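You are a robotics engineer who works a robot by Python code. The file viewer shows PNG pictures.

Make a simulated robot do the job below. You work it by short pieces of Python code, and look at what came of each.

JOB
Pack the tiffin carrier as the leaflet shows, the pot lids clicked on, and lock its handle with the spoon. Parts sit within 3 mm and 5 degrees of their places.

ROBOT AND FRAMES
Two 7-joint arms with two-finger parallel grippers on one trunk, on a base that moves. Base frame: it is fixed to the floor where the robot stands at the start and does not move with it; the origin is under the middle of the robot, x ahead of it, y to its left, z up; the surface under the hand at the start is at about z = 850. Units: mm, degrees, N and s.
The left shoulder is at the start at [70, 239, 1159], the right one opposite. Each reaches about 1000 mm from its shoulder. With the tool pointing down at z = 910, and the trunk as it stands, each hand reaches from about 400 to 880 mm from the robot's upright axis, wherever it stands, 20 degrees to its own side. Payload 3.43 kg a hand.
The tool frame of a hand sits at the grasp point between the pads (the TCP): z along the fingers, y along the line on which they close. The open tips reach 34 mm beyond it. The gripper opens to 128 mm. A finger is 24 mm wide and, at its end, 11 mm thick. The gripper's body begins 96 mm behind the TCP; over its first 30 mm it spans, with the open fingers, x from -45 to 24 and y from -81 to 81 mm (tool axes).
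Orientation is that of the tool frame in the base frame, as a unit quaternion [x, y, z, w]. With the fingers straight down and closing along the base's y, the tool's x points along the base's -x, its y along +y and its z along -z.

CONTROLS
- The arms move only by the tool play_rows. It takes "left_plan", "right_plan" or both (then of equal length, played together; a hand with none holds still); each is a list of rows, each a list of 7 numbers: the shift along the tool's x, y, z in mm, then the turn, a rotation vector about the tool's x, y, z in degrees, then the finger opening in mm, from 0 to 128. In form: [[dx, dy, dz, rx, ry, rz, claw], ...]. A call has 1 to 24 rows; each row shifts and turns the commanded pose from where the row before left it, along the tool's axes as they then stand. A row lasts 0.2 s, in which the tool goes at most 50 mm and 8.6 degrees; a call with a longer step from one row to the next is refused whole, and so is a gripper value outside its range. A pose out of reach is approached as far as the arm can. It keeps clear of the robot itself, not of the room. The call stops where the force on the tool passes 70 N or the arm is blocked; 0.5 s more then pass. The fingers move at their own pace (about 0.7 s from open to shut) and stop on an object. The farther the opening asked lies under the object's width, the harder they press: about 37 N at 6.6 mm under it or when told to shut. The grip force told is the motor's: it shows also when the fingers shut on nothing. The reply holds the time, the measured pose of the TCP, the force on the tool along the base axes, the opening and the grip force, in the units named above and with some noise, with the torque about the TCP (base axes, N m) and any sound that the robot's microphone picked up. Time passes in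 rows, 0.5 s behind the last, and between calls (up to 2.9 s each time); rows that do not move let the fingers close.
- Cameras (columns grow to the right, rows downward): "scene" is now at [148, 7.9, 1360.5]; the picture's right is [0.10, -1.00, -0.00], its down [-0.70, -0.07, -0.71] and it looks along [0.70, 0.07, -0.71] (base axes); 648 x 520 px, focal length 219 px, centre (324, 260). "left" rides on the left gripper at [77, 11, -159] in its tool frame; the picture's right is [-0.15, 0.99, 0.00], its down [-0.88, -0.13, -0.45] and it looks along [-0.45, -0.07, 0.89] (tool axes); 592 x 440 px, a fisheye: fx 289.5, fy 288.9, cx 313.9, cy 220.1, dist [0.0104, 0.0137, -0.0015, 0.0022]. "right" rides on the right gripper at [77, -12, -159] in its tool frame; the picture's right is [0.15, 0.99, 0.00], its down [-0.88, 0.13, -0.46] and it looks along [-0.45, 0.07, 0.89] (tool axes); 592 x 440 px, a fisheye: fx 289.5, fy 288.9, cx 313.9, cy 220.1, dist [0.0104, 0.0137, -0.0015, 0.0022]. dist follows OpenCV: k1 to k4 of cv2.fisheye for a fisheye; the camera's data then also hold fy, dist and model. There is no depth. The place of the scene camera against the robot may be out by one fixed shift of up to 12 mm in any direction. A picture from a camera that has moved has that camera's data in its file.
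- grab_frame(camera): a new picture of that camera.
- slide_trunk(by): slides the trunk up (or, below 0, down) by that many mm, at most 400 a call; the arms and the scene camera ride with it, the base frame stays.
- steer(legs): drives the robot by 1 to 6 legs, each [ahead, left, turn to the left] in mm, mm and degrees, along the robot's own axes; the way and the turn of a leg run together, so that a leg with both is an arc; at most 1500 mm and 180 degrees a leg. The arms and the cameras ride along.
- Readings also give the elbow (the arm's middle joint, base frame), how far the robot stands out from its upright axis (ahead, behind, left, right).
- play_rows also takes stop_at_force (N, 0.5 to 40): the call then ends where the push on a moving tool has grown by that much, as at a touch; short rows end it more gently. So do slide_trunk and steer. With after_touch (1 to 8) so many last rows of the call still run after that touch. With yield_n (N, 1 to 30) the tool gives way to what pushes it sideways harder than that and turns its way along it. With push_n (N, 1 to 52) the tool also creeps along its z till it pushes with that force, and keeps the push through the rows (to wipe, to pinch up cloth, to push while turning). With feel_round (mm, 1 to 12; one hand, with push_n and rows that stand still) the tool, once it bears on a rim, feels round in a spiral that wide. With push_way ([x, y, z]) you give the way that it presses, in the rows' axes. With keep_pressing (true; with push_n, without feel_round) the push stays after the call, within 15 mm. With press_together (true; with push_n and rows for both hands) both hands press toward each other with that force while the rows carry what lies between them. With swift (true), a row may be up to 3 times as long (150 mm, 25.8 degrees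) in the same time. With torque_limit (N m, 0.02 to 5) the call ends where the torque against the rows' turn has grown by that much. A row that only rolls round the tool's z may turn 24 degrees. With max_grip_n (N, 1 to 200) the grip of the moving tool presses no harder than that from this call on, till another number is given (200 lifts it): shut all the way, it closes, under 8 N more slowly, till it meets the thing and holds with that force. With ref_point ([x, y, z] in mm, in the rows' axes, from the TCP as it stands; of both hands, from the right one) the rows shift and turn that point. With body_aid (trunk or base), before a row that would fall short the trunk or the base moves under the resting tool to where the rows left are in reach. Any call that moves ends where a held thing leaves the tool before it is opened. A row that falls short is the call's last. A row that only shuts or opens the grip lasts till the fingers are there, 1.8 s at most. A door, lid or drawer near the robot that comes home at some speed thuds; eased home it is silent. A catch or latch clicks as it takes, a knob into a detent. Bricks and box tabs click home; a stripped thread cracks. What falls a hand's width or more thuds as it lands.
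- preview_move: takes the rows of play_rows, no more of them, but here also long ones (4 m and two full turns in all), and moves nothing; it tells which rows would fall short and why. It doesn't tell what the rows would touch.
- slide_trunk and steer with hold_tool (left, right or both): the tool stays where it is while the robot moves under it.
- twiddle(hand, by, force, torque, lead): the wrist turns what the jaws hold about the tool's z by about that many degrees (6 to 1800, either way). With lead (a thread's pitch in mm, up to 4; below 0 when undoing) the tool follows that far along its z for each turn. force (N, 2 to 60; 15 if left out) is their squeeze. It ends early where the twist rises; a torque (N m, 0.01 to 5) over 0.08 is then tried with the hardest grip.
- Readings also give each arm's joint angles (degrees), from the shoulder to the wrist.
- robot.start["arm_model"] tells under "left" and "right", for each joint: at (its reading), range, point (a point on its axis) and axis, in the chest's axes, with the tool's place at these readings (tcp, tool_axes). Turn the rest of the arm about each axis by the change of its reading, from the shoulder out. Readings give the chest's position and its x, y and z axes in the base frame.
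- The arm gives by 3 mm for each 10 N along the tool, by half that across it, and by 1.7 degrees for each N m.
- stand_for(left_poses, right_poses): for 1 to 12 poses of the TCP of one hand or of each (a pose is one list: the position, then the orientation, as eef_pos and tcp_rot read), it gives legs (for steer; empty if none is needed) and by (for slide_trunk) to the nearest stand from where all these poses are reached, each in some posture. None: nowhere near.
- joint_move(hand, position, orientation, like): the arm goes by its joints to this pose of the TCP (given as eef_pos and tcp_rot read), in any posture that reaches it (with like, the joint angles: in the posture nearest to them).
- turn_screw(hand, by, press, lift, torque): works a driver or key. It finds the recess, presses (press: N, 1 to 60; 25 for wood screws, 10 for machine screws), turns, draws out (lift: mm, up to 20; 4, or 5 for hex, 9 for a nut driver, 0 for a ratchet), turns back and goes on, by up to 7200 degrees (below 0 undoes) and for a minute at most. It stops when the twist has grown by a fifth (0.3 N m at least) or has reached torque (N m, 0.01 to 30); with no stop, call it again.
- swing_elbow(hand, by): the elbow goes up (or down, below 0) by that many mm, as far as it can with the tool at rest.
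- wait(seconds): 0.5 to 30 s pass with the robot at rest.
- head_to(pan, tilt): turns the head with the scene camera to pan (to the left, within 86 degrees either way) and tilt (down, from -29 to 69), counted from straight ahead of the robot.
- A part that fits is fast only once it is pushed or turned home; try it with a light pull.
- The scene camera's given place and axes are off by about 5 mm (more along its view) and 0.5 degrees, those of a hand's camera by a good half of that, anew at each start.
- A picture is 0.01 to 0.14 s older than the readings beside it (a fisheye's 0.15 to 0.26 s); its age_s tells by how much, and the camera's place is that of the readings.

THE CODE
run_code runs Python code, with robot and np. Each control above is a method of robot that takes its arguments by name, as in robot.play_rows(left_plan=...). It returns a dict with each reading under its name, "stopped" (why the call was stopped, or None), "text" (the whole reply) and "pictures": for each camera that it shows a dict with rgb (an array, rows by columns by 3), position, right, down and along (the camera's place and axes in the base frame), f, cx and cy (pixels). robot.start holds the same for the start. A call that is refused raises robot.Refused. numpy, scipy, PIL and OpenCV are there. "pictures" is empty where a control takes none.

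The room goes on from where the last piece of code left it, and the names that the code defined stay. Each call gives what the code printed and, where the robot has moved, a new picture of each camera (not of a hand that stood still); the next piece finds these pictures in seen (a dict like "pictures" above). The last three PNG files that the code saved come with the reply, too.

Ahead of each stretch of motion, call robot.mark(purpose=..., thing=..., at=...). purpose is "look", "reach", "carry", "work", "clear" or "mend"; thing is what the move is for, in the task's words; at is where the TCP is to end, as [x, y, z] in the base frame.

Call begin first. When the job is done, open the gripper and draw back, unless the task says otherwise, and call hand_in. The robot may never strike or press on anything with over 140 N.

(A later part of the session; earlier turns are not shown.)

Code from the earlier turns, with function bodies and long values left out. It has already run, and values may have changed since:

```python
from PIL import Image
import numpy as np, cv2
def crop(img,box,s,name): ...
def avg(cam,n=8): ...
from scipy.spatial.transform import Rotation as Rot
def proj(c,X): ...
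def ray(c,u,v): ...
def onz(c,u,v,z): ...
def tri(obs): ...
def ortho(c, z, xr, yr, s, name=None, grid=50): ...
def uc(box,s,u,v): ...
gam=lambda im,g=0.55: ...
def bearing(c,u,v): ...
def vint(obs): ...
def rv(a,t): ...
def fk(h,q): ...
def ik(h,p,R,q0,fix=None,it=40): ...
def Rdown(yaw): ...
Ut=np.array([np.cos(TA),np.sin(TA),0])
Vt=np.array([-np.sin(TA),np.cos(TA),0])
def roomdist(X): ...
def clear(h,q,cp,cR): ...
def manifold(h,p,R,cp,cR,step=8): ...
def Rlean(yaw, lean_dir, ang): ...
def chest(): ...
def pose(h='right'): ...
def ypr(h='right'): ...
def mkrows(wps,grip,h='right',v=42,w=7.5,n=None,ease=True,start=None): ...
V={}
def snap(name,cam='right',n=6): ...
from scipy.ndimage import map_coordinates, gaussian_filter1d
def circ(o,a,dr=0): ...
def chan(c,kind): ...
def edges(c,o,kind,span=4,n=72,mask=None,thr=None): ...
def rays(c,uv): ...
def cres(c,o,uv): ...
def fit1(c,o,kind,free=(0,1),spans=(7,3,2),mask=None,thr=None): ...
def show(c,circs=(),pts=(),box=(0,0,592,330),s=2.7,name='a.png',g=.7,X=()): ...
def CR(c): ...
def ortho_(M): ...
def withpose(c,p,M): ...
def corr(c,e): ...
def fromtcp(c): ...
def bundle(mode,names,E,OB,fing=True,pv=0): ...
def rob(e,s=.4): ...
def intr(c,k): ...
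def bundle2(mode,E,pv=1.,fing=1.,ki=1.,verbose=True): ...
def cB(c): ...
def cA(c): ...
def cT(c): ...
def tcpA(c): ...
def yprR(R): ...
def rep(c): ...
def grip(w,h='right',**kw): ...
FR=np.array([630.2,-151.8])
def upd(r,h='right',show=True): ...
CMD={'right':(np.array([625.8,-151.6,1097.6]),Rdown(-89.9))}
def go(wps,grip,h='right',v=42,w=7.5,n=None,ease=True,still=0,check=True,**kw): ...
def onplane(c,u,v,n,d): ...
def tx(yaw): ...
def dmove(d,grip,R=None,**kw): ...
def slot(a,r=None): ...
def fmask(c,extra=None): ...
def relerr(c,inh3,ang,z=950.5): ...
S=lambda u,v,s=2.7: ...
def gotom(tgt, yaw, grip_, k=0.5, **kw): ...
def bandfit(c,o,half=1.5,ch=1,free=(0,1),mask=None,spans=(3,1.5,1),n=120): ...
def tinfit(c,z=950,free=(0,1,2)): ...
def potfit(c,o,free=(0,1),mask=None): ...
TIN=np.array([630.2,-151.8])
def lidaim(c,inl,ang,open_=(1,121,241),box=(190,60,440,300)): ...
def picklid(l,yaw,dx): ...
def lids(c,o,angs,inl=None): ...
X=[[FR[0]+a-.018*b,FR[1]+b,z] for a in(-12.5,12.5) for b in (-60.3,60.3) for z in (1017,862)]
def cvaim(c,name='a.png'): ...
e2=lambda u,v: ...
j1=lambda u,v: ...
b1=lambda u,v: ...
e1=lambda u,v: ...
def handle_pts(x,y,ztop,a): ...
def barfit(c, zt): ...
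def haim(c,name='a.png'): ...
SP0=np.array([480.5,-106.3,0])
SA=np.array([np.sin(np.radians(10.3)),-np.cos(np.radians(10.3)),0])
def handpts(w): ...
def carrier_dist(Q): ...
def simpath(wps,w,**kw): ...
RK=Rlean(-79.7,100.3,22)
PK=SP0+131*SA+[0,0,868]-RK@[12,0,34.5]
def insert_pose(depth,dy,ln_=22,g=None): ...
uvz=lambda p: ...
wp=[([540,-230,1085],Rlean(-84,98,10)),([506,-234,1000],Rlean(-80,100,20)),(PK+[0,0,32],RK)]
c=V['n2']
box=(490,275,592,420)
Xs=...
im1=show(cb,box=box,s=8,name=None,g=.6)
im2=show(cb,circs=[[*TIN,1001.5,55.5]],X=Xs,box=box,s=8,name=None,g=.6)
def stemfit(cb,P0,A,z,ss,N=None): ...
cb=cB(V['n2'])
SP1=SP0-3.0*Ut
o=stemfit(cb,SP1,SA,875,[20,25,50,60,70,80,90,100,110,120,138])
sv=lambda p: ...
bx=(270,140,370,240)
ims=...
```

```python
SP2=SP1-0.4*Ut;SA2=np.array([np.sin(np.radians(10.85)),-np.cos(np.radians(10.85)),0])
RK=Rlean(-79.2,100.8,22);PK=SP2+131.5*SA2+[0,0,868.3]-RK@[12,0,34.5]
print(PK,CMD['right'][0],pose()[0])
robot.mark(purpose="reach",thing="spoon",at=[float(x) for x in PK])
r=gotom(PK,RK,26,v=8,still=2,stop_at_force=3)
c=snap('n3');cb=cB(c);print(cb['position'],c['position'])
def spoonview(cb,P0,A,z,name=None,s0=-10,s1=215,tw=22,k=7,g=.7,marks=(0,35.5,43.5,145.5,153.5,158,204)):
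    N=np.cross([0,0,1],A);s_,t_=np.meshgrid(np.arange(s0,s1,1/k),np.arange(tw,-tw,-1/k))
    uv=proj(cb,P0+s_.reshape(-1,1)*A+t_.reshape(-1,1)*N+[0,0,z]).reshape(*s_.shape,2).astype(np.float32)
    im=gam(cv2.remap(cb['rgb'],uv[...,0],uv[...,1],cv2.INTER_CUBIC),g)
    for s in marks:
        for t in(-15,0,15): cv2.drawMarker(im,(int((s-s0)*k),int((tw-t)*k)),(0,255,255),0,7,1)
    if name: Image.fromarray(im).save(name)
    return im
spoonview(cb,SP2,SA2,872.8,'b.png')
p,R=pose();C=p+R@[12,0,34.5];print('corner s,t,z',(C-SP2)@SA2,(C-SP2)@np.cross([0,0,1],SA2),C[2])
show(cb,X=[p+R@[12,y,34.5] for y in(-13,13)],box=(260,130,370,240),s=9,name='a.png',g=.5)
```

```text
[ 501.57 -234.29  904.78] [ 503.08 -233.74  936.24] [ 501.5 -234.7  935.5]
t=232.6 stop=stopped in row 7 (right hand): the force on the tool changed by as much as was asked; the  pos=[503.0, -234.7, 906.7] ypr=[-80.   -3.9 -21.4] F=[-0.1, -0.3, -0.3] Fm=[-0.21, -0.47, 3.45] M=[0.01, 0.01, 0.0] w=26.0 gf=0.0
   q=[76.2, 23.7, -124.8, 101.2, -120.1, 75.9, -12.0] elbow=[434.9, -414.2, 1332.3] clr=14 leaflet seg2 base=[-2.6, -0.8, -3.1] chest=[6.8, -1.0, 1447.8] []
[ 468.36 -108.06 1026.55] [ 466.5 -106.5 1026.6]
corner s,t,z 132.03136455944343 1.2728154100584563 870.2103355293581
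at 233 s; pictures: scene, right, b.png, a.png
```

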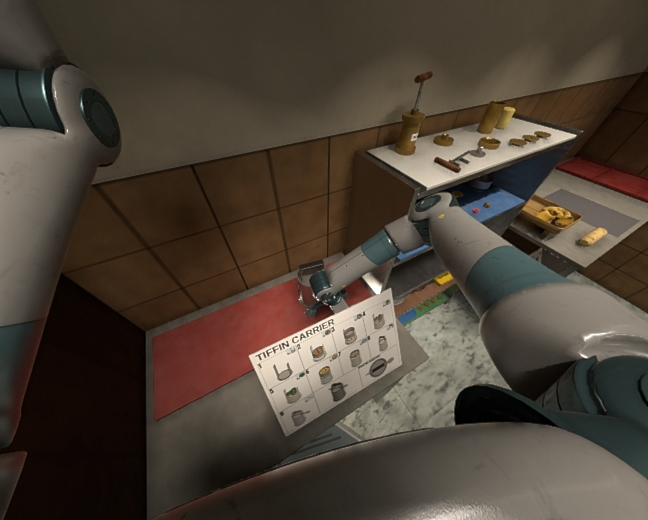

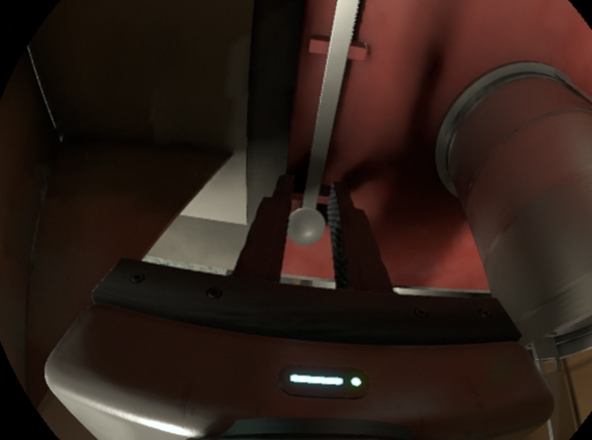

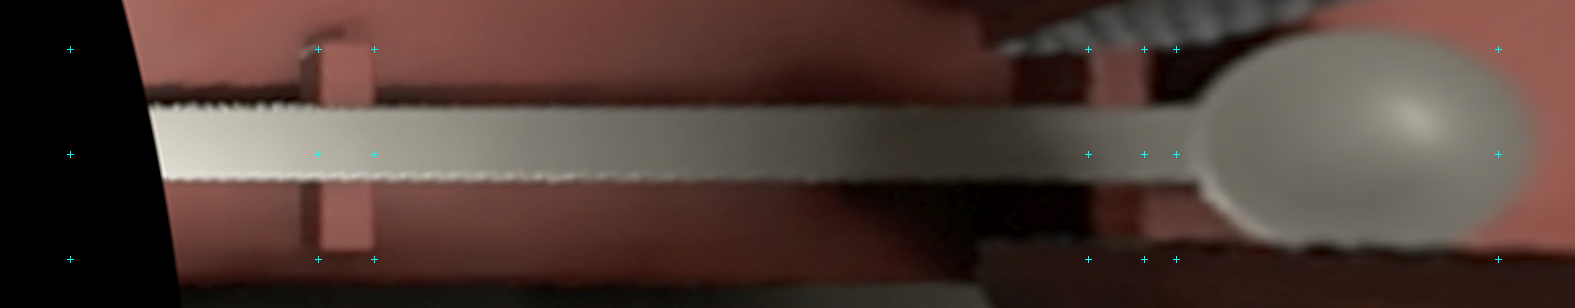

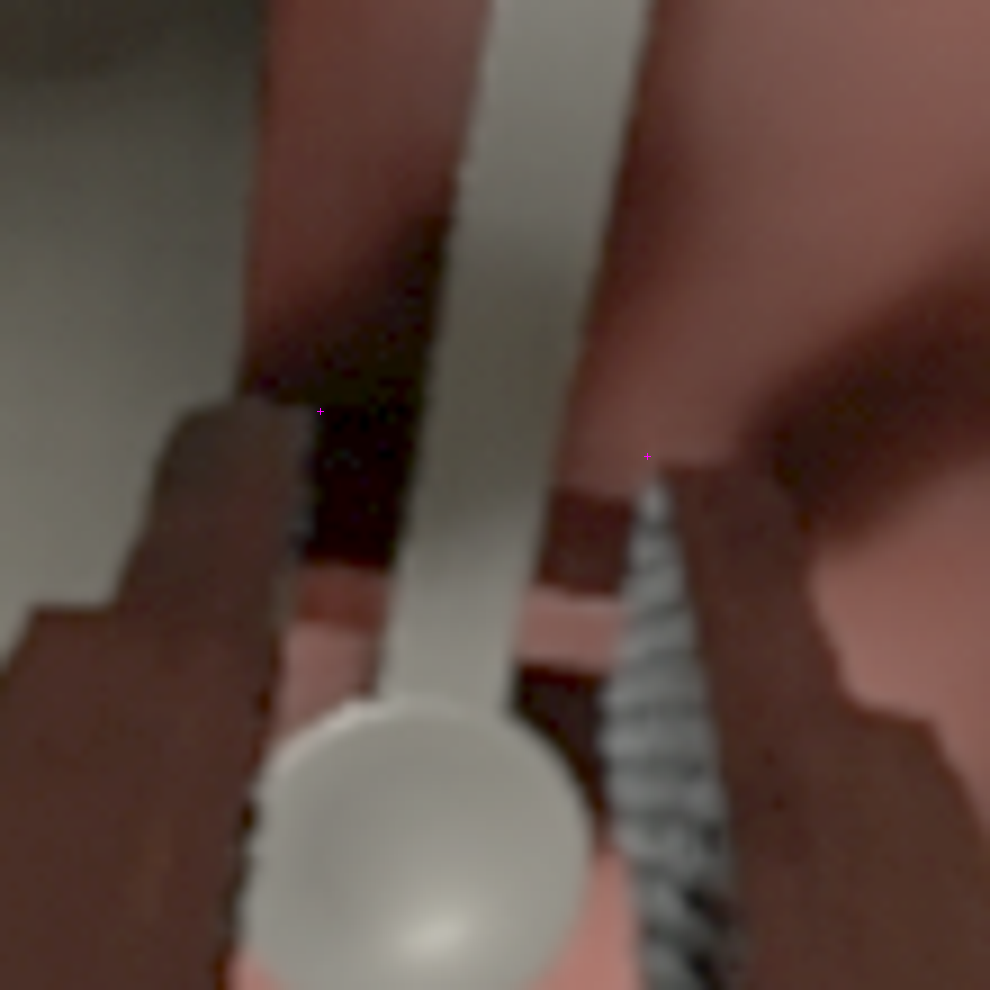

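```python
r=grip(0,max_grip_n=45)
c=snap('n4');print(cB(c)['position'],c['position'])
robot.mark(purpose="carry",thing="spoon",at=[590,-345,1039])
r=dmove([0,0,45],0,v=16,still=2)
c=snap('n5');print(cB(c)['position'],c['position'])
ims=[show(V[k],box=(270,0,380,260),s=4.5,name=None,g=.6) for k in('n3','n4','n5')]
Image.fromarray(np.hstack(ims)).save('a.png')
ims=[show(V[k],box=(285,165,340,255),s=10,name=None,g=.6) for k in('n3','n4','n5')]
Image.fromarray(np.hstack(ims)).save('b.png')
```

```text
t=233.3 stop=None pos=[503.2, -234.9, 906.8] ypr=[-79.9  -3.9 -21.4] F=[0.7, 0.5, -0.2] Fm=[-0.06, 0.31, 0.6] M=[0.01, 0.01, 0.04] w=8.8 gf=36.9
   q=[76.2, 23.7, -124.8, 101.2, -120.0, 75.9, -12.1] elbow=[439.6, -411.9, 1337.2] clr=14 leaflet seg2 base=[-2.6, -0.8, -3.1] chest=[6.7, -1.0, 1447.8] []
[ 468.43 -108.33 1026.69] [ 466.8 -106.8 1026.8]
t=234.6 stop=None pos=[503.3, -235.3, 952.2] ypr=[-79.9  -3.9 -21.4] F=[-0.1, -0.8, -0.6] Fm=[0.04, 0.09, 0.04] M=[0.01, 0.01, -0.03] w=8.8 gf=36.5
   q=[80.2, 25.5, -123.2, 106.4, -117.3, 79.0, -11.8] elbow=[437.1, -424.5, 1364.9] clr=20 leaflet seg3 base=[-2.6, -0.8, -3.1] chest=[6.8, -1.2, 1447.8] []
[ 468.53 -108.73 1072.09] [ 468.7 -108.2 1070.6]
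at 235 s; pictures: scene, right, a.png, b.png
```

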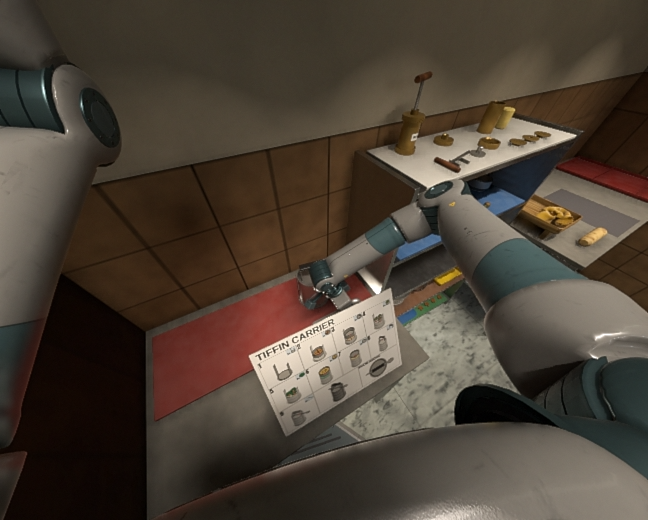

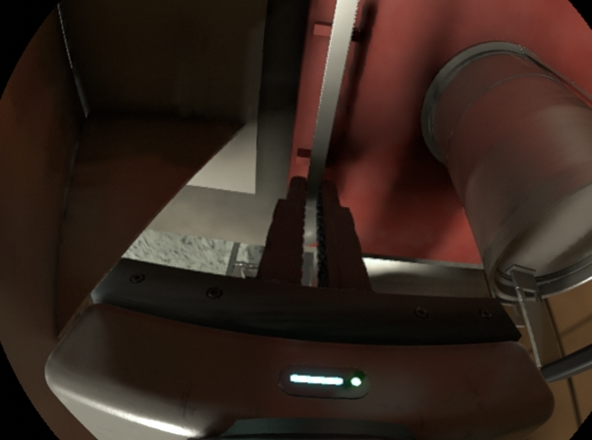

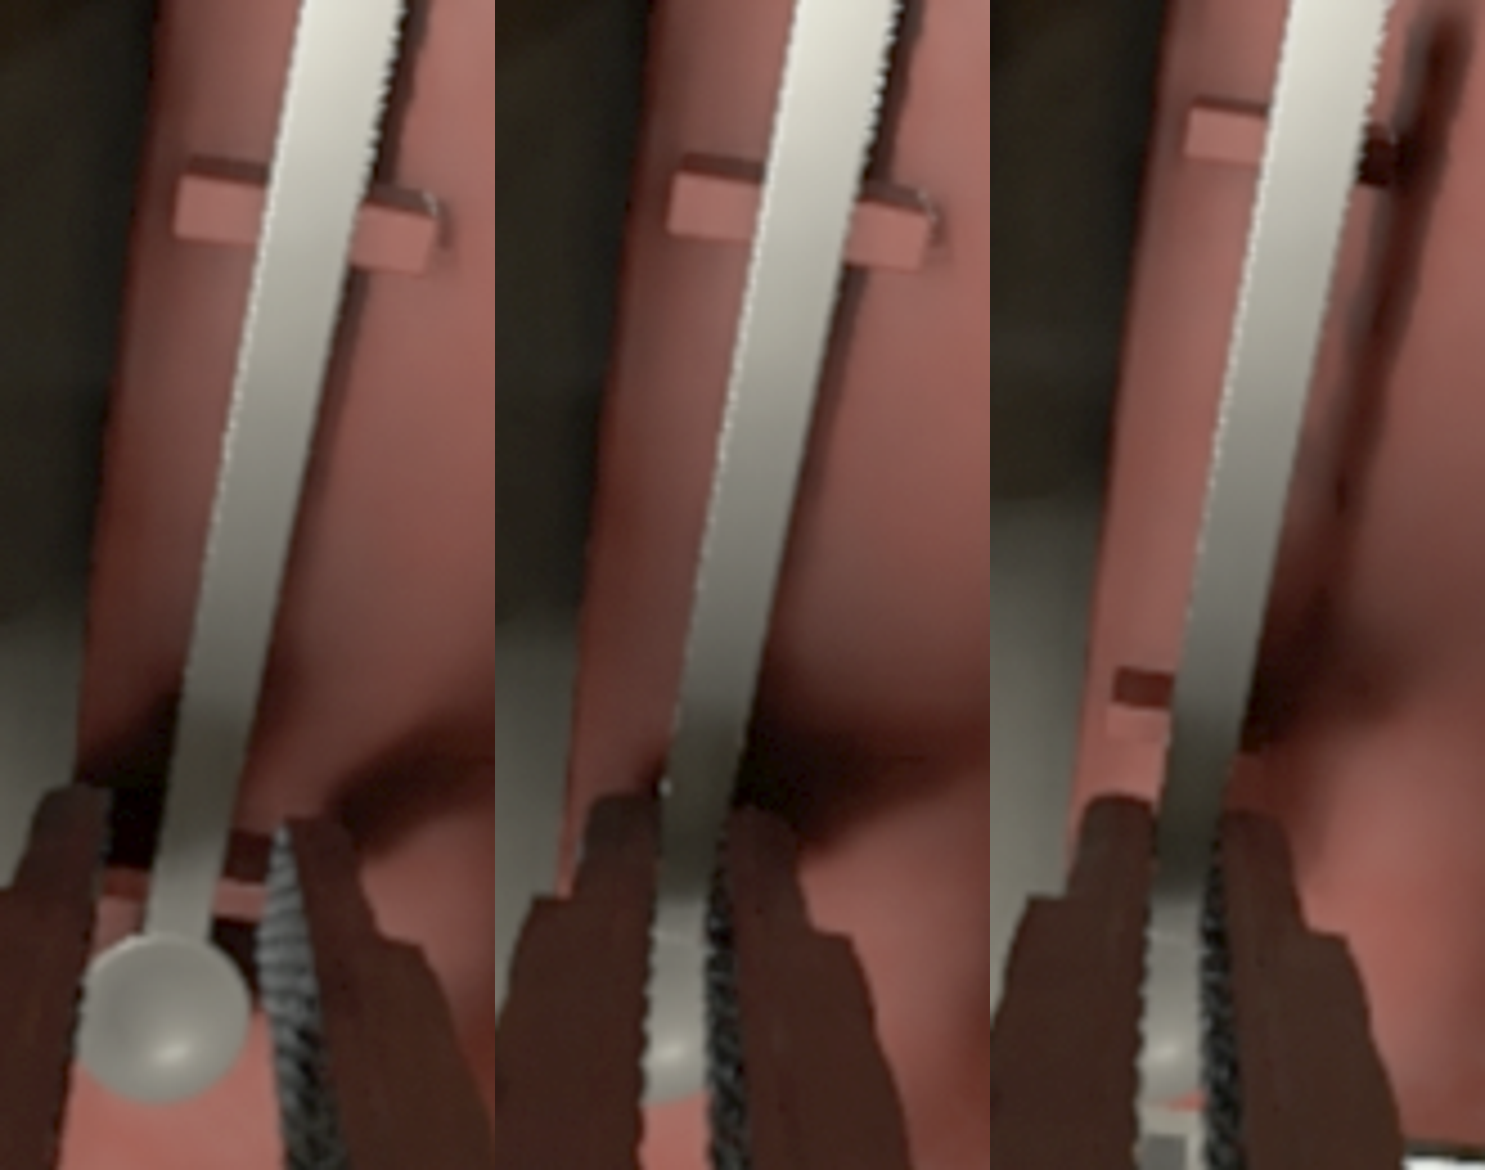

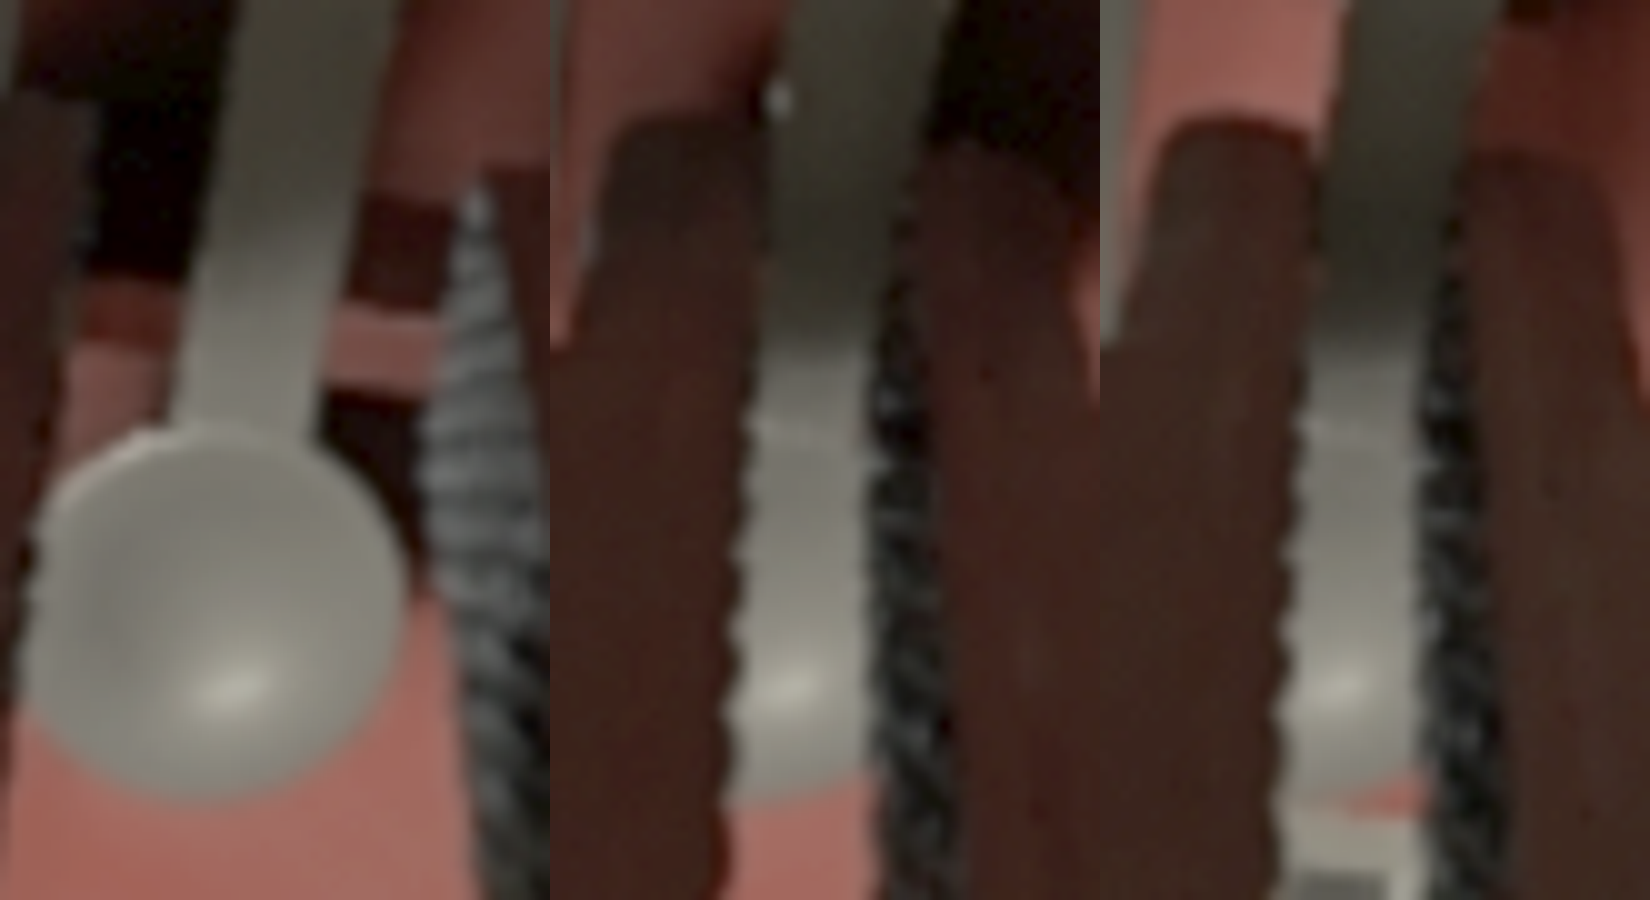

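```python
c4=V['n4'];c5=dict(V['n5']);c5['p'],c5['R']=c4['p'],c4['R']
ss=[16,20,25,30,50,60,70,80,90,100]
for c_ in(c4,c5):
    o=stemfit(cB(c_),SP2,SA2,875.5,ss);m=(o[:,1]+o[:,2])/2;pf=np.polyfit(o[:,0],m,1);print(m,o[:,2]-o[:,1],pf*[57.3,1])
spoonview(cB(c4),SP2,SA2,872.8,'b.png')
N2=np.cross([0,0,1],SA2)
tipW=SP2+pf[1]*N2+0.5*SA2+[0,0,874.3];axW=-(SA2+pf[0]*N2);axW/=np.linalg.norm(axW)
gT=c4['R'].T@(tipW-c4['p']);FS=c4['R'].T@np.c_[axW,np.cross([0,0,1],axW),[0,0,1]]  # spoon axes in tool frame
print(gT,FS,gT-138*FS[:,0])
cb=cB(V['n5']);box=(490,255,570,365)
Xs=[[630.7+dx,-210.8,z] for dx in(-7.75,7.75) for z in(1003,1012)]+[[630.7+dx,-210.8,1017] for dx in(-12.5,12.5)]+[[630.5+dx,-194.3,z] for dx in(-7.75,7.75) for z in(1003,1012)]
im1=show(cb,box=box,s=10,name=None,g=.6);im2=show(cb,circs=[[*TIN,1001.5,55.5]],X=Xs,box=box,s=10,name=None,g=.6)
Image.fromarray(np.hstack([im1,im2])).save('a.png')
```

```text
[1.4  1.5  1.55 1.4  1.3  1.35 1.4  1.4  1.4  1.45] [10.2 10.4 10.5 10.  10.  10.1 10.2 10.2 10.2 10.3] [-0.04  1.45]
[1.2  1.35 1.25 1.3  1.15 1.15 1.2  1.35 1.45 1.2 ] [10.  10.3 10.1 10.   9.9  9.9 10.  10.1  9.9 10.8] [0.03 1.24]
[132.88  -0.3  -18.06] [[ 0.93 -0.   -0.37]
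 [-0.   -1.   -0.  ]
 [-0.37  0.   -0.93]] [ 4.72 -0.13 33.11]
at 235 s; pictures: b.png, a.png
```

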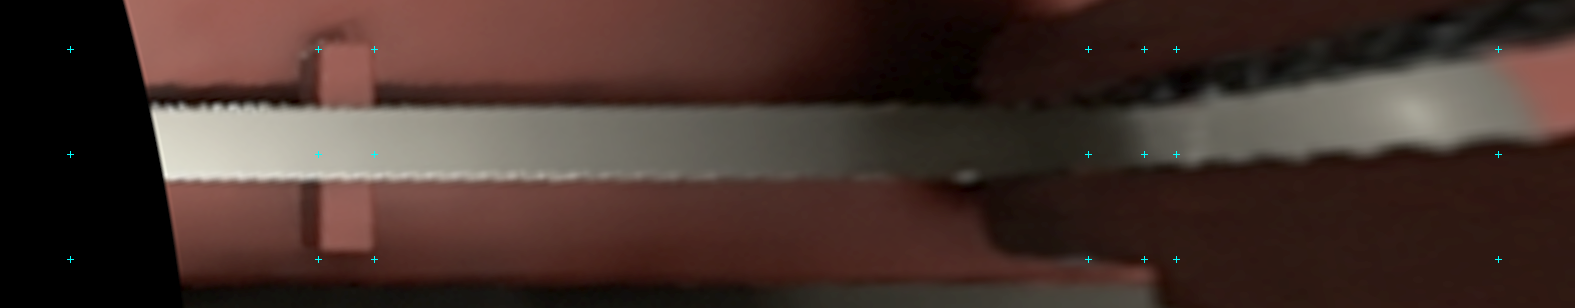

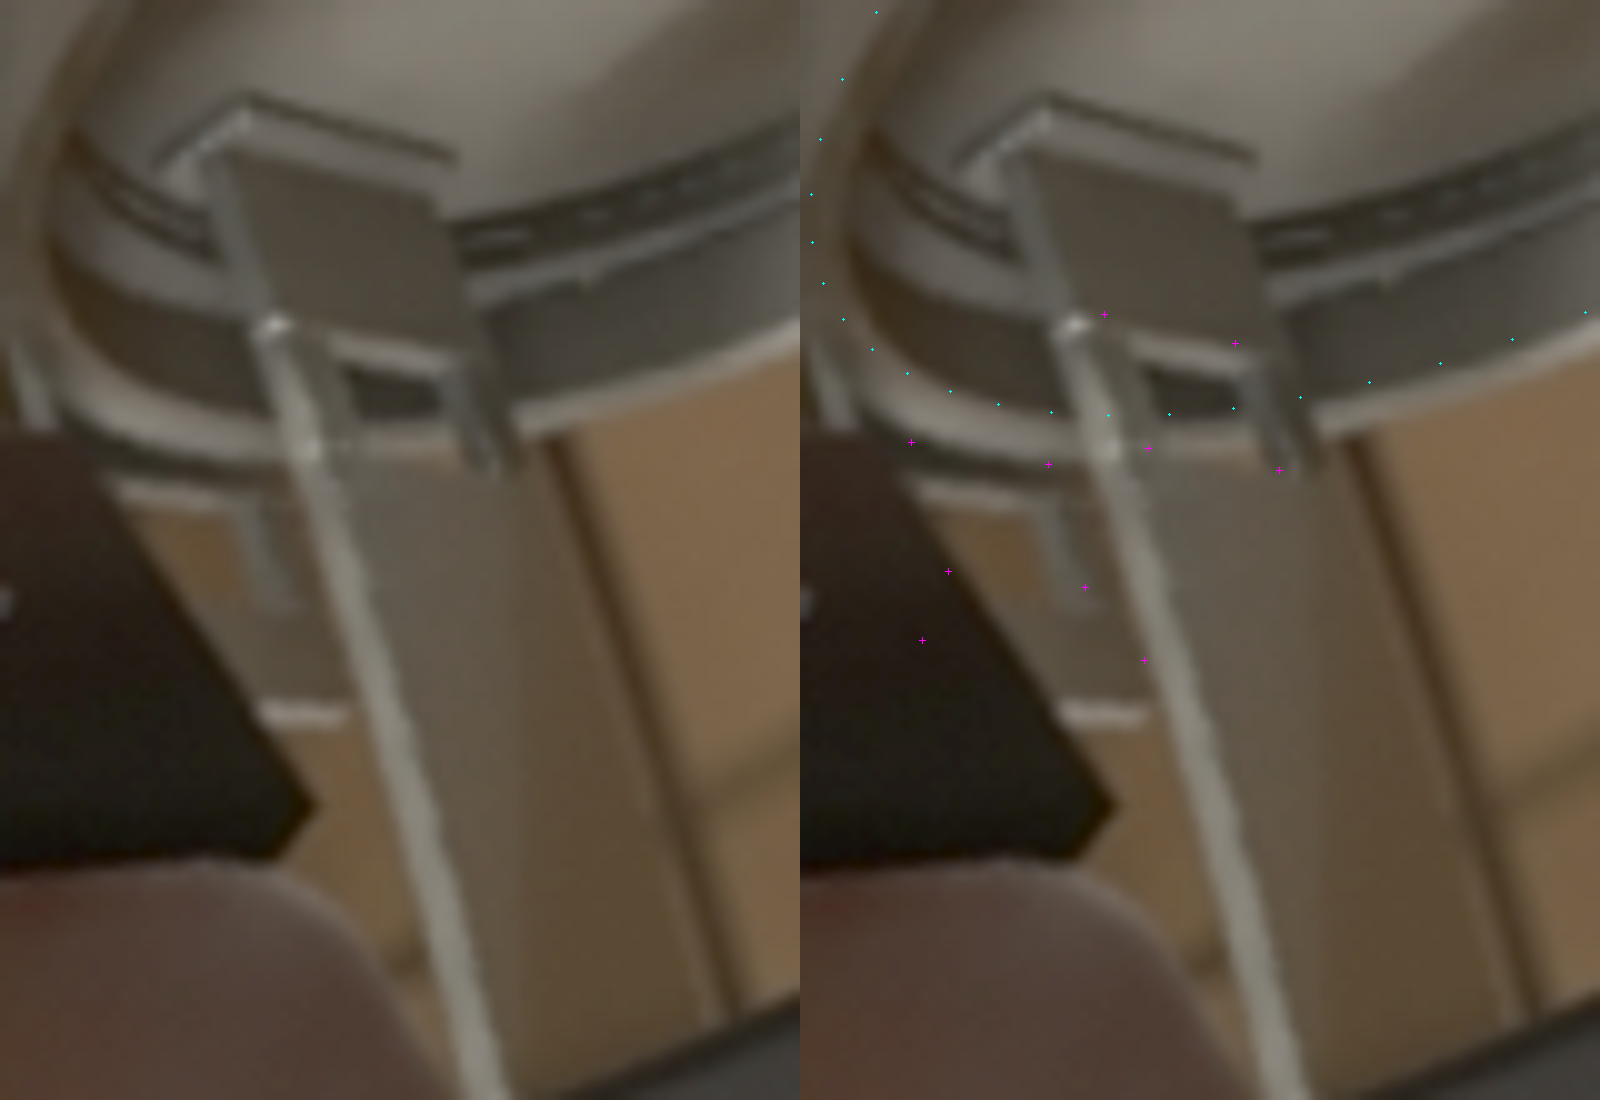

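```python
def spose(tip,hd,pitch=0):
    Wm=rv([0,0,1],np.radians(hd))@rv([0,-1,0],np.radians(pitch));R=Wm@FS.T
    return np.array(tip,float)-R@gT,R
def spoonpts():
    P=[gT-s*FS[:,0]+t*FS[:,1] for s in np.linspace(0,158,17) for t in((-5,5) if s>0 else(-2,2))]
    P+=[gT-(181+23.5*np.cos(a))*FS[:,0]+16*np.sin(a)*FS[:,1] for a in np.linspace(0,6.28,24)]
    return np.array(P)
def simpath2(wps,**kw):
    rows=mkrows(wps,0,start=CMD['right'],**kw);p,R=CMD['right'];cp,cR=chest()
    for a in rows:
        p=p+R@np.array(a[:3]);R=R@Rot.from_rotvec(np.radians(a[3:6])).as_matrix()
        Q=handpts(10)@R.T+p;Sp=spoonpts()@R.T+p
        print(np.round(p),'tip',np.round(p+R@gT),'carrier',round(carrier_dist(Q).min()),round(carrier_dist(Sp).min()),'room',round(roomdist(Q)[:5].min()),round(roomdist(Sp)[:5].min()),[(round(m[0][2]),round(m[1]),m[2][0]) for m in manifold('right',p,R,cp,cR,8) if -133<m[0][2]<-100])
    print(robot.preview_move(right_plan=rows[:24])['text'])
SL=np.array([631.0,-213.3,1007.8])
hv=lambda h:np.array([np.cos(np.radians(h)),np.sin(np.radians(h)),0])
wp=[spose([497,-158,982],97),spose([560,-208,1007],85),spose([604,-221,1007.8],75),spose(SL-9*hv(71),71)]
simpath2(wp,v=28,w=5)
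```

```text
[ 503. -243.  965.] tip [ 480. -115.  932.] carrier 45 79 room 0 50 [(-108, 22, 'l'), (-116, 22, 'l'), (-124, 22, 'l'), (-132, 22, 'l')]
[ 505. -258.  987.] tip [ 485. -130.  954.] carrier 54 78 room 0 49 [(-108, 22, 'l'), (-116, 22, 'l'), (-124, 22, 'l'), (-132, 22, 'l')]
[ 510. -275. 1004.] tip [ 492. -146.  972.] carrier 56 75 room 0 49 [(-108, 25, 'l'), (-116, 25, 'l'), (-124, 25, 'l'), (-132, 25, 'l')]
[ 515. -293. 1018.] tip [ 502. -163.  986.] carrier 64 67 room 4 54 [(-108, 32, 'l'), (-116, 32, 'l'), (-124, 32, 'l'), (-132, 32, 'l')]
[ 528. -315. 1031.] tip [ 526. -185.  998.] carrier 81 51 room 18 54 [(-108, 49, 'l'), (-116, 49, 'l'), (-124, 49, 'l'), (-132, 49, 'l')]
[ 544. -334. 1039.] tip [ 552. -204. 1006.] carrier 97 36 room 36 32 [(-108, 45, 's'), (-116, 42, 's'), (-124, 42, 's'), (-132, 46, 's')]
[ 555. -342. 1040.] tip [ 573. -213. 1007.] carrier 88 26 room 46 23 [(-108, 34, 's'), (-116, 32, 's'), (-124, 33, 's'), (-132, 38, 's')]
[ 564. -346. 1040.] tip [ 592. -219. 1008.] carrier 84 20 room 55 18 [(-108, 25, 's'), (-116, 24, 's'), (-124, 25, 's'), (-132, 31, 's')]
[ 577. -346. 1040.] tip [ 615. -222. 1008.] carrier 84 9 room 51 15 [(-108, 16, 's'), (-116, 16, 's'), (-124, 19, 's'), (-132, 27, 's')]
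[ 586. -345. 1040.] tip [ 628. -222. 1008.] carrier 85 8 room 51 16 [(-108, 13, 's'), (-116, 13, 's'), (-124, 18, 's'), (-132, 27, 's')]
every row is in reach
at 235 s; pictures: scene
```

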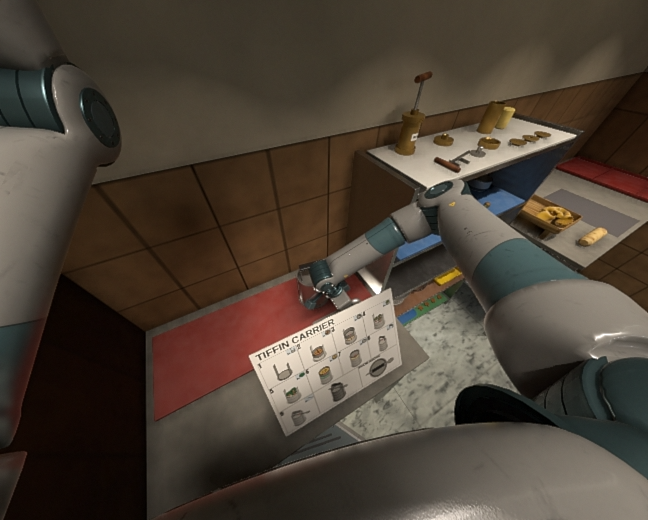

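```python
robot.mark(purpose="carry",thing="spoon",at=[586,-345,1040])
r=go([spose([497,-158,982],97),spose([556,-205,1006],86),spose([585,-217,1007.8],79)],0,v=26,w=5,still=2)
def tipnow():
    p,R=pose();a=R@FS[:,0];b=R@FS[:,1]
    return np.round(p+R@gT,1),np.round(np.degrees([np.arctan2(a[1],a[0]),np.arcsin(a[2]),np.arcsin(b[2])]),1)
print(tipnow())
c=snap('n6');cb=cB(c);print(cb['position'],c['position'])
pan=[u*Ut-524*Vt+[0,0,z] for u in(477,520,600) for z in(860,930,1008)]
show(cb,X=list(X)+pan,circs=[[*TIN,1001.5,55.5]],name='a.png',box=(0,0,592,440),s=2.5)
sc=snap('n6s','scene');p,R=pose()
show(sc,X=[p+R@gT,p+R@(gT-204*FS[:,0]),SL],box=(280,130,480,320),s=6,name='b.png')
```

```text
t=236.8 stop=None pos=[560.4, -346.9, 1041.4] ypr=[-100.3    4.   -21.5] F=[0.3, 1.4, 0.4] Fm=[0.34, -0.05, -0.45] M=[0.01, 0.05, 0.0] w=8.8 gf=37.0
   q=[89.7, 37.1, -119.6, 99.9, -102.7, 81.6, -15.6] elbow=[400.4, -496.5, 1432.2] clr=30 shelf seg2 base=[-2.6, -0.8, -3.1] chest=[5.9, -1.0, 1448.0] []
(array([ 585.1, -219.2, 1008.7]), array([79. , -0.1, -0.2]))
[ 574.97 -216.22 1161.04] [ 572.3 -214.6 1160.9]
at 237 s; pictures: scene, right, a.png, b.png
```

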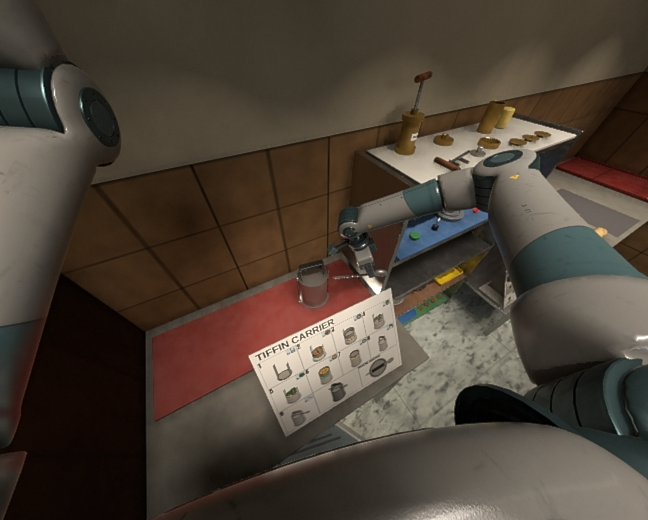

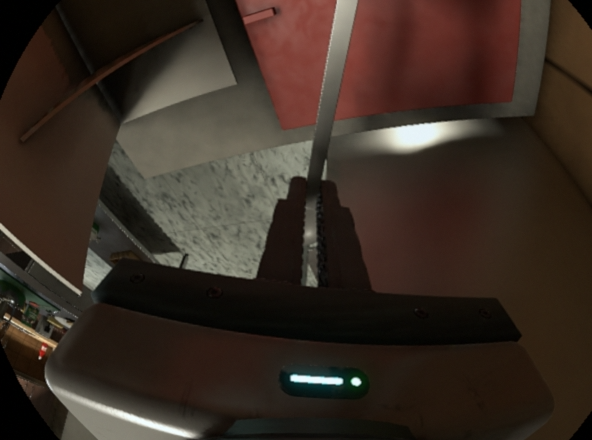

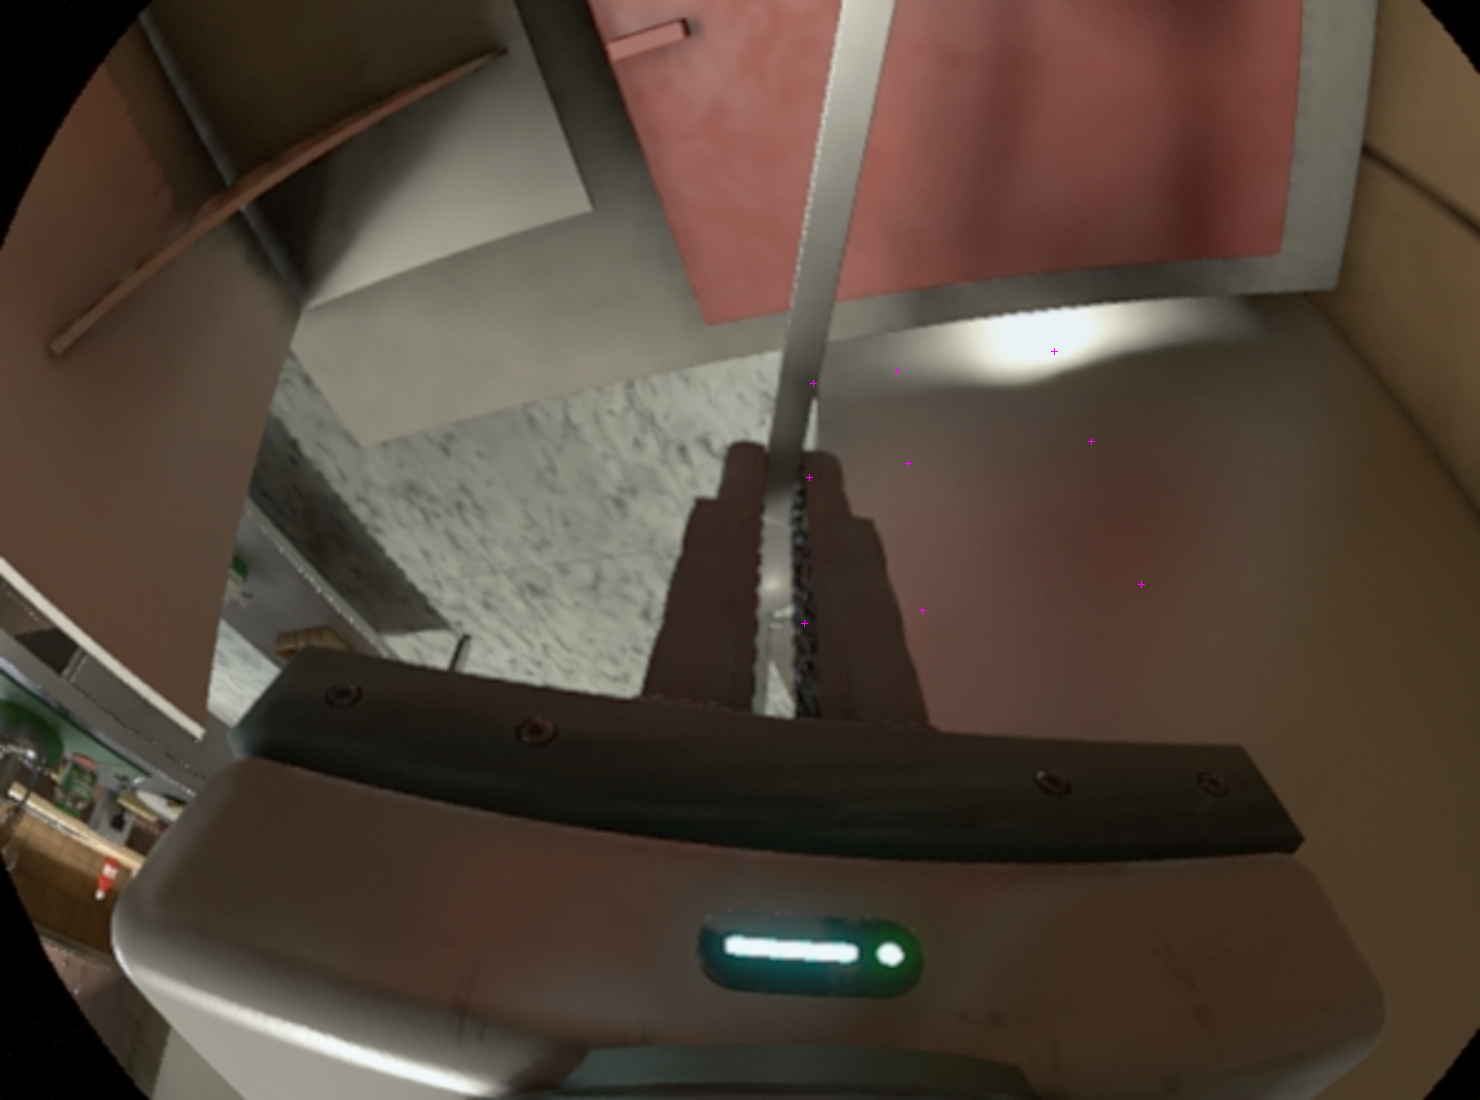

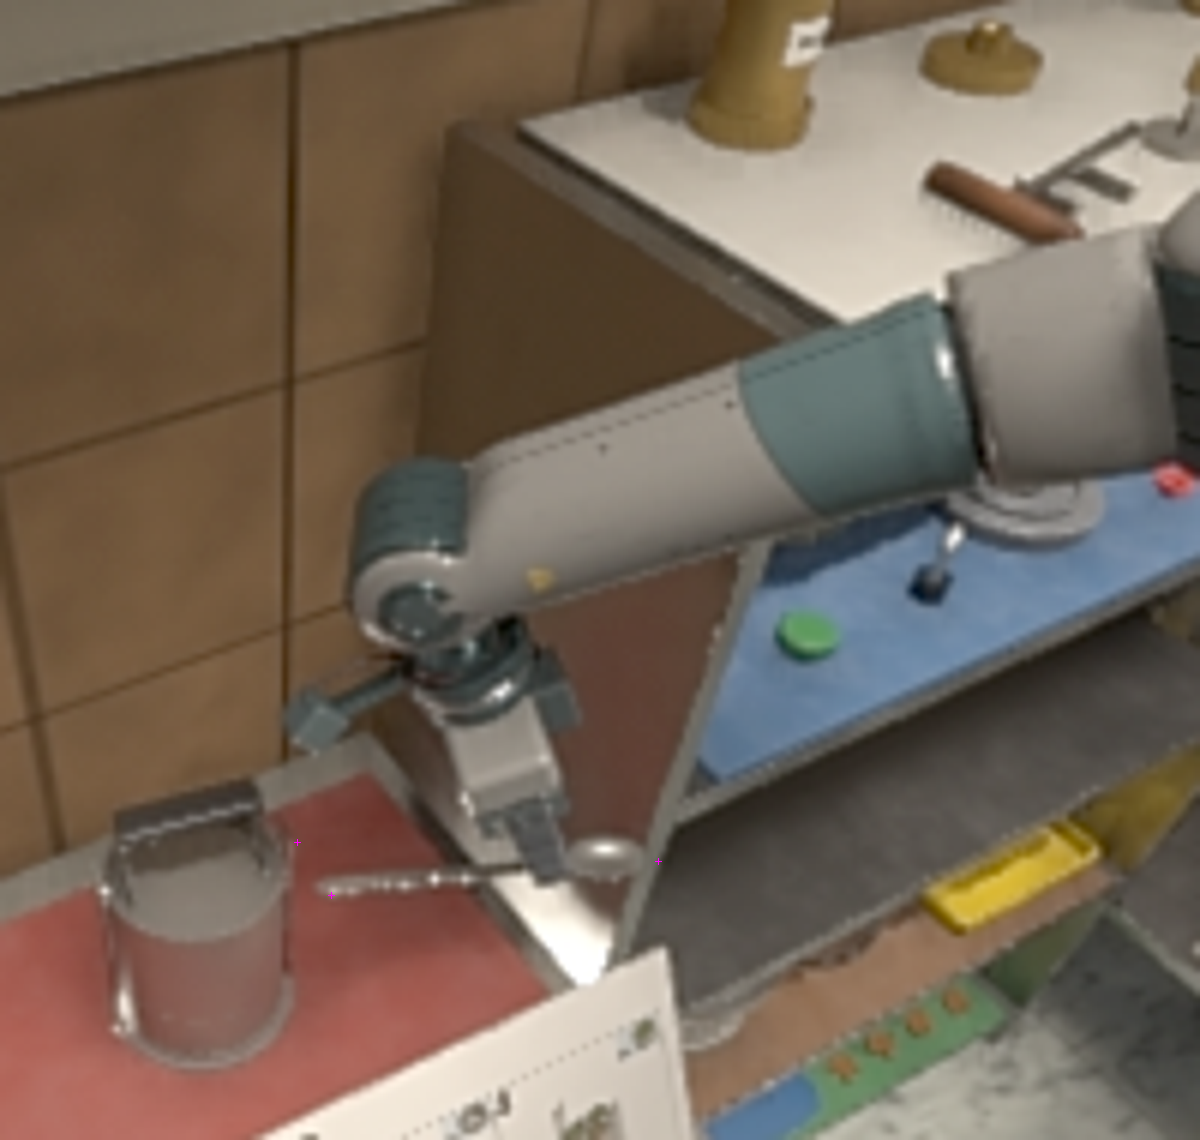

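```python
p,R=spose(SL-7*hv(72),72)
robot.mark(purpose="carry",thing="spoon",at=[float(x) for x in p])
r=gotom(p,R,0,v=6,w=2,still=2,stop_at_force=3)
print(tipnow(),CMD['right'][0]-pose()[0])
c=snap('n7');cb=cB(c);print(cb['position'],c['position'])
sc=snap('n7s','scene',12);p,R=pose()
show(sc,X=[p+R@gT,p+R@(gT-204*FS[:,0]),SL],box=(290,240,400,315),s=12,name='b.png')
ims=[show(V[k],box=(285,165,340,265),s=8,name=None,g=.6) for k in('n4','n6','n7')]
Image.fromarray(np.hstack(ims)).save('a.png')
```

```text
t=239.0 stop=None pos=[589.3, -344.1, 1040.6] ypr=[-106.8    6.7  -20.6] F=[-0.5, -0.2, -0.4] Fm=[0.01, -0.12, -0.19] M=[-0.02, 0.01, 0.0] w=8.8 gf=36.7
   q=[88.5, 34.5, -117.6, 91.4, -98.6, 82.4, -15.4] elbow=[413.8, -479.8, 1426.3] clr=16 shelf seg2 base=[-2.7, -0.8, -3.1] chest=[6.1, -0.8, 1448.0] []
(array([ 629.3, -220.2, 1008.4]), array([72. ,  0.1,  0.1])) [-0.37  0.86 -0.53]
[ 620.13 -216.77 1160.77] [ 618.7 -215.1 1160.6]
at 239 s; pictures: scene, right, b.png, a.png
```

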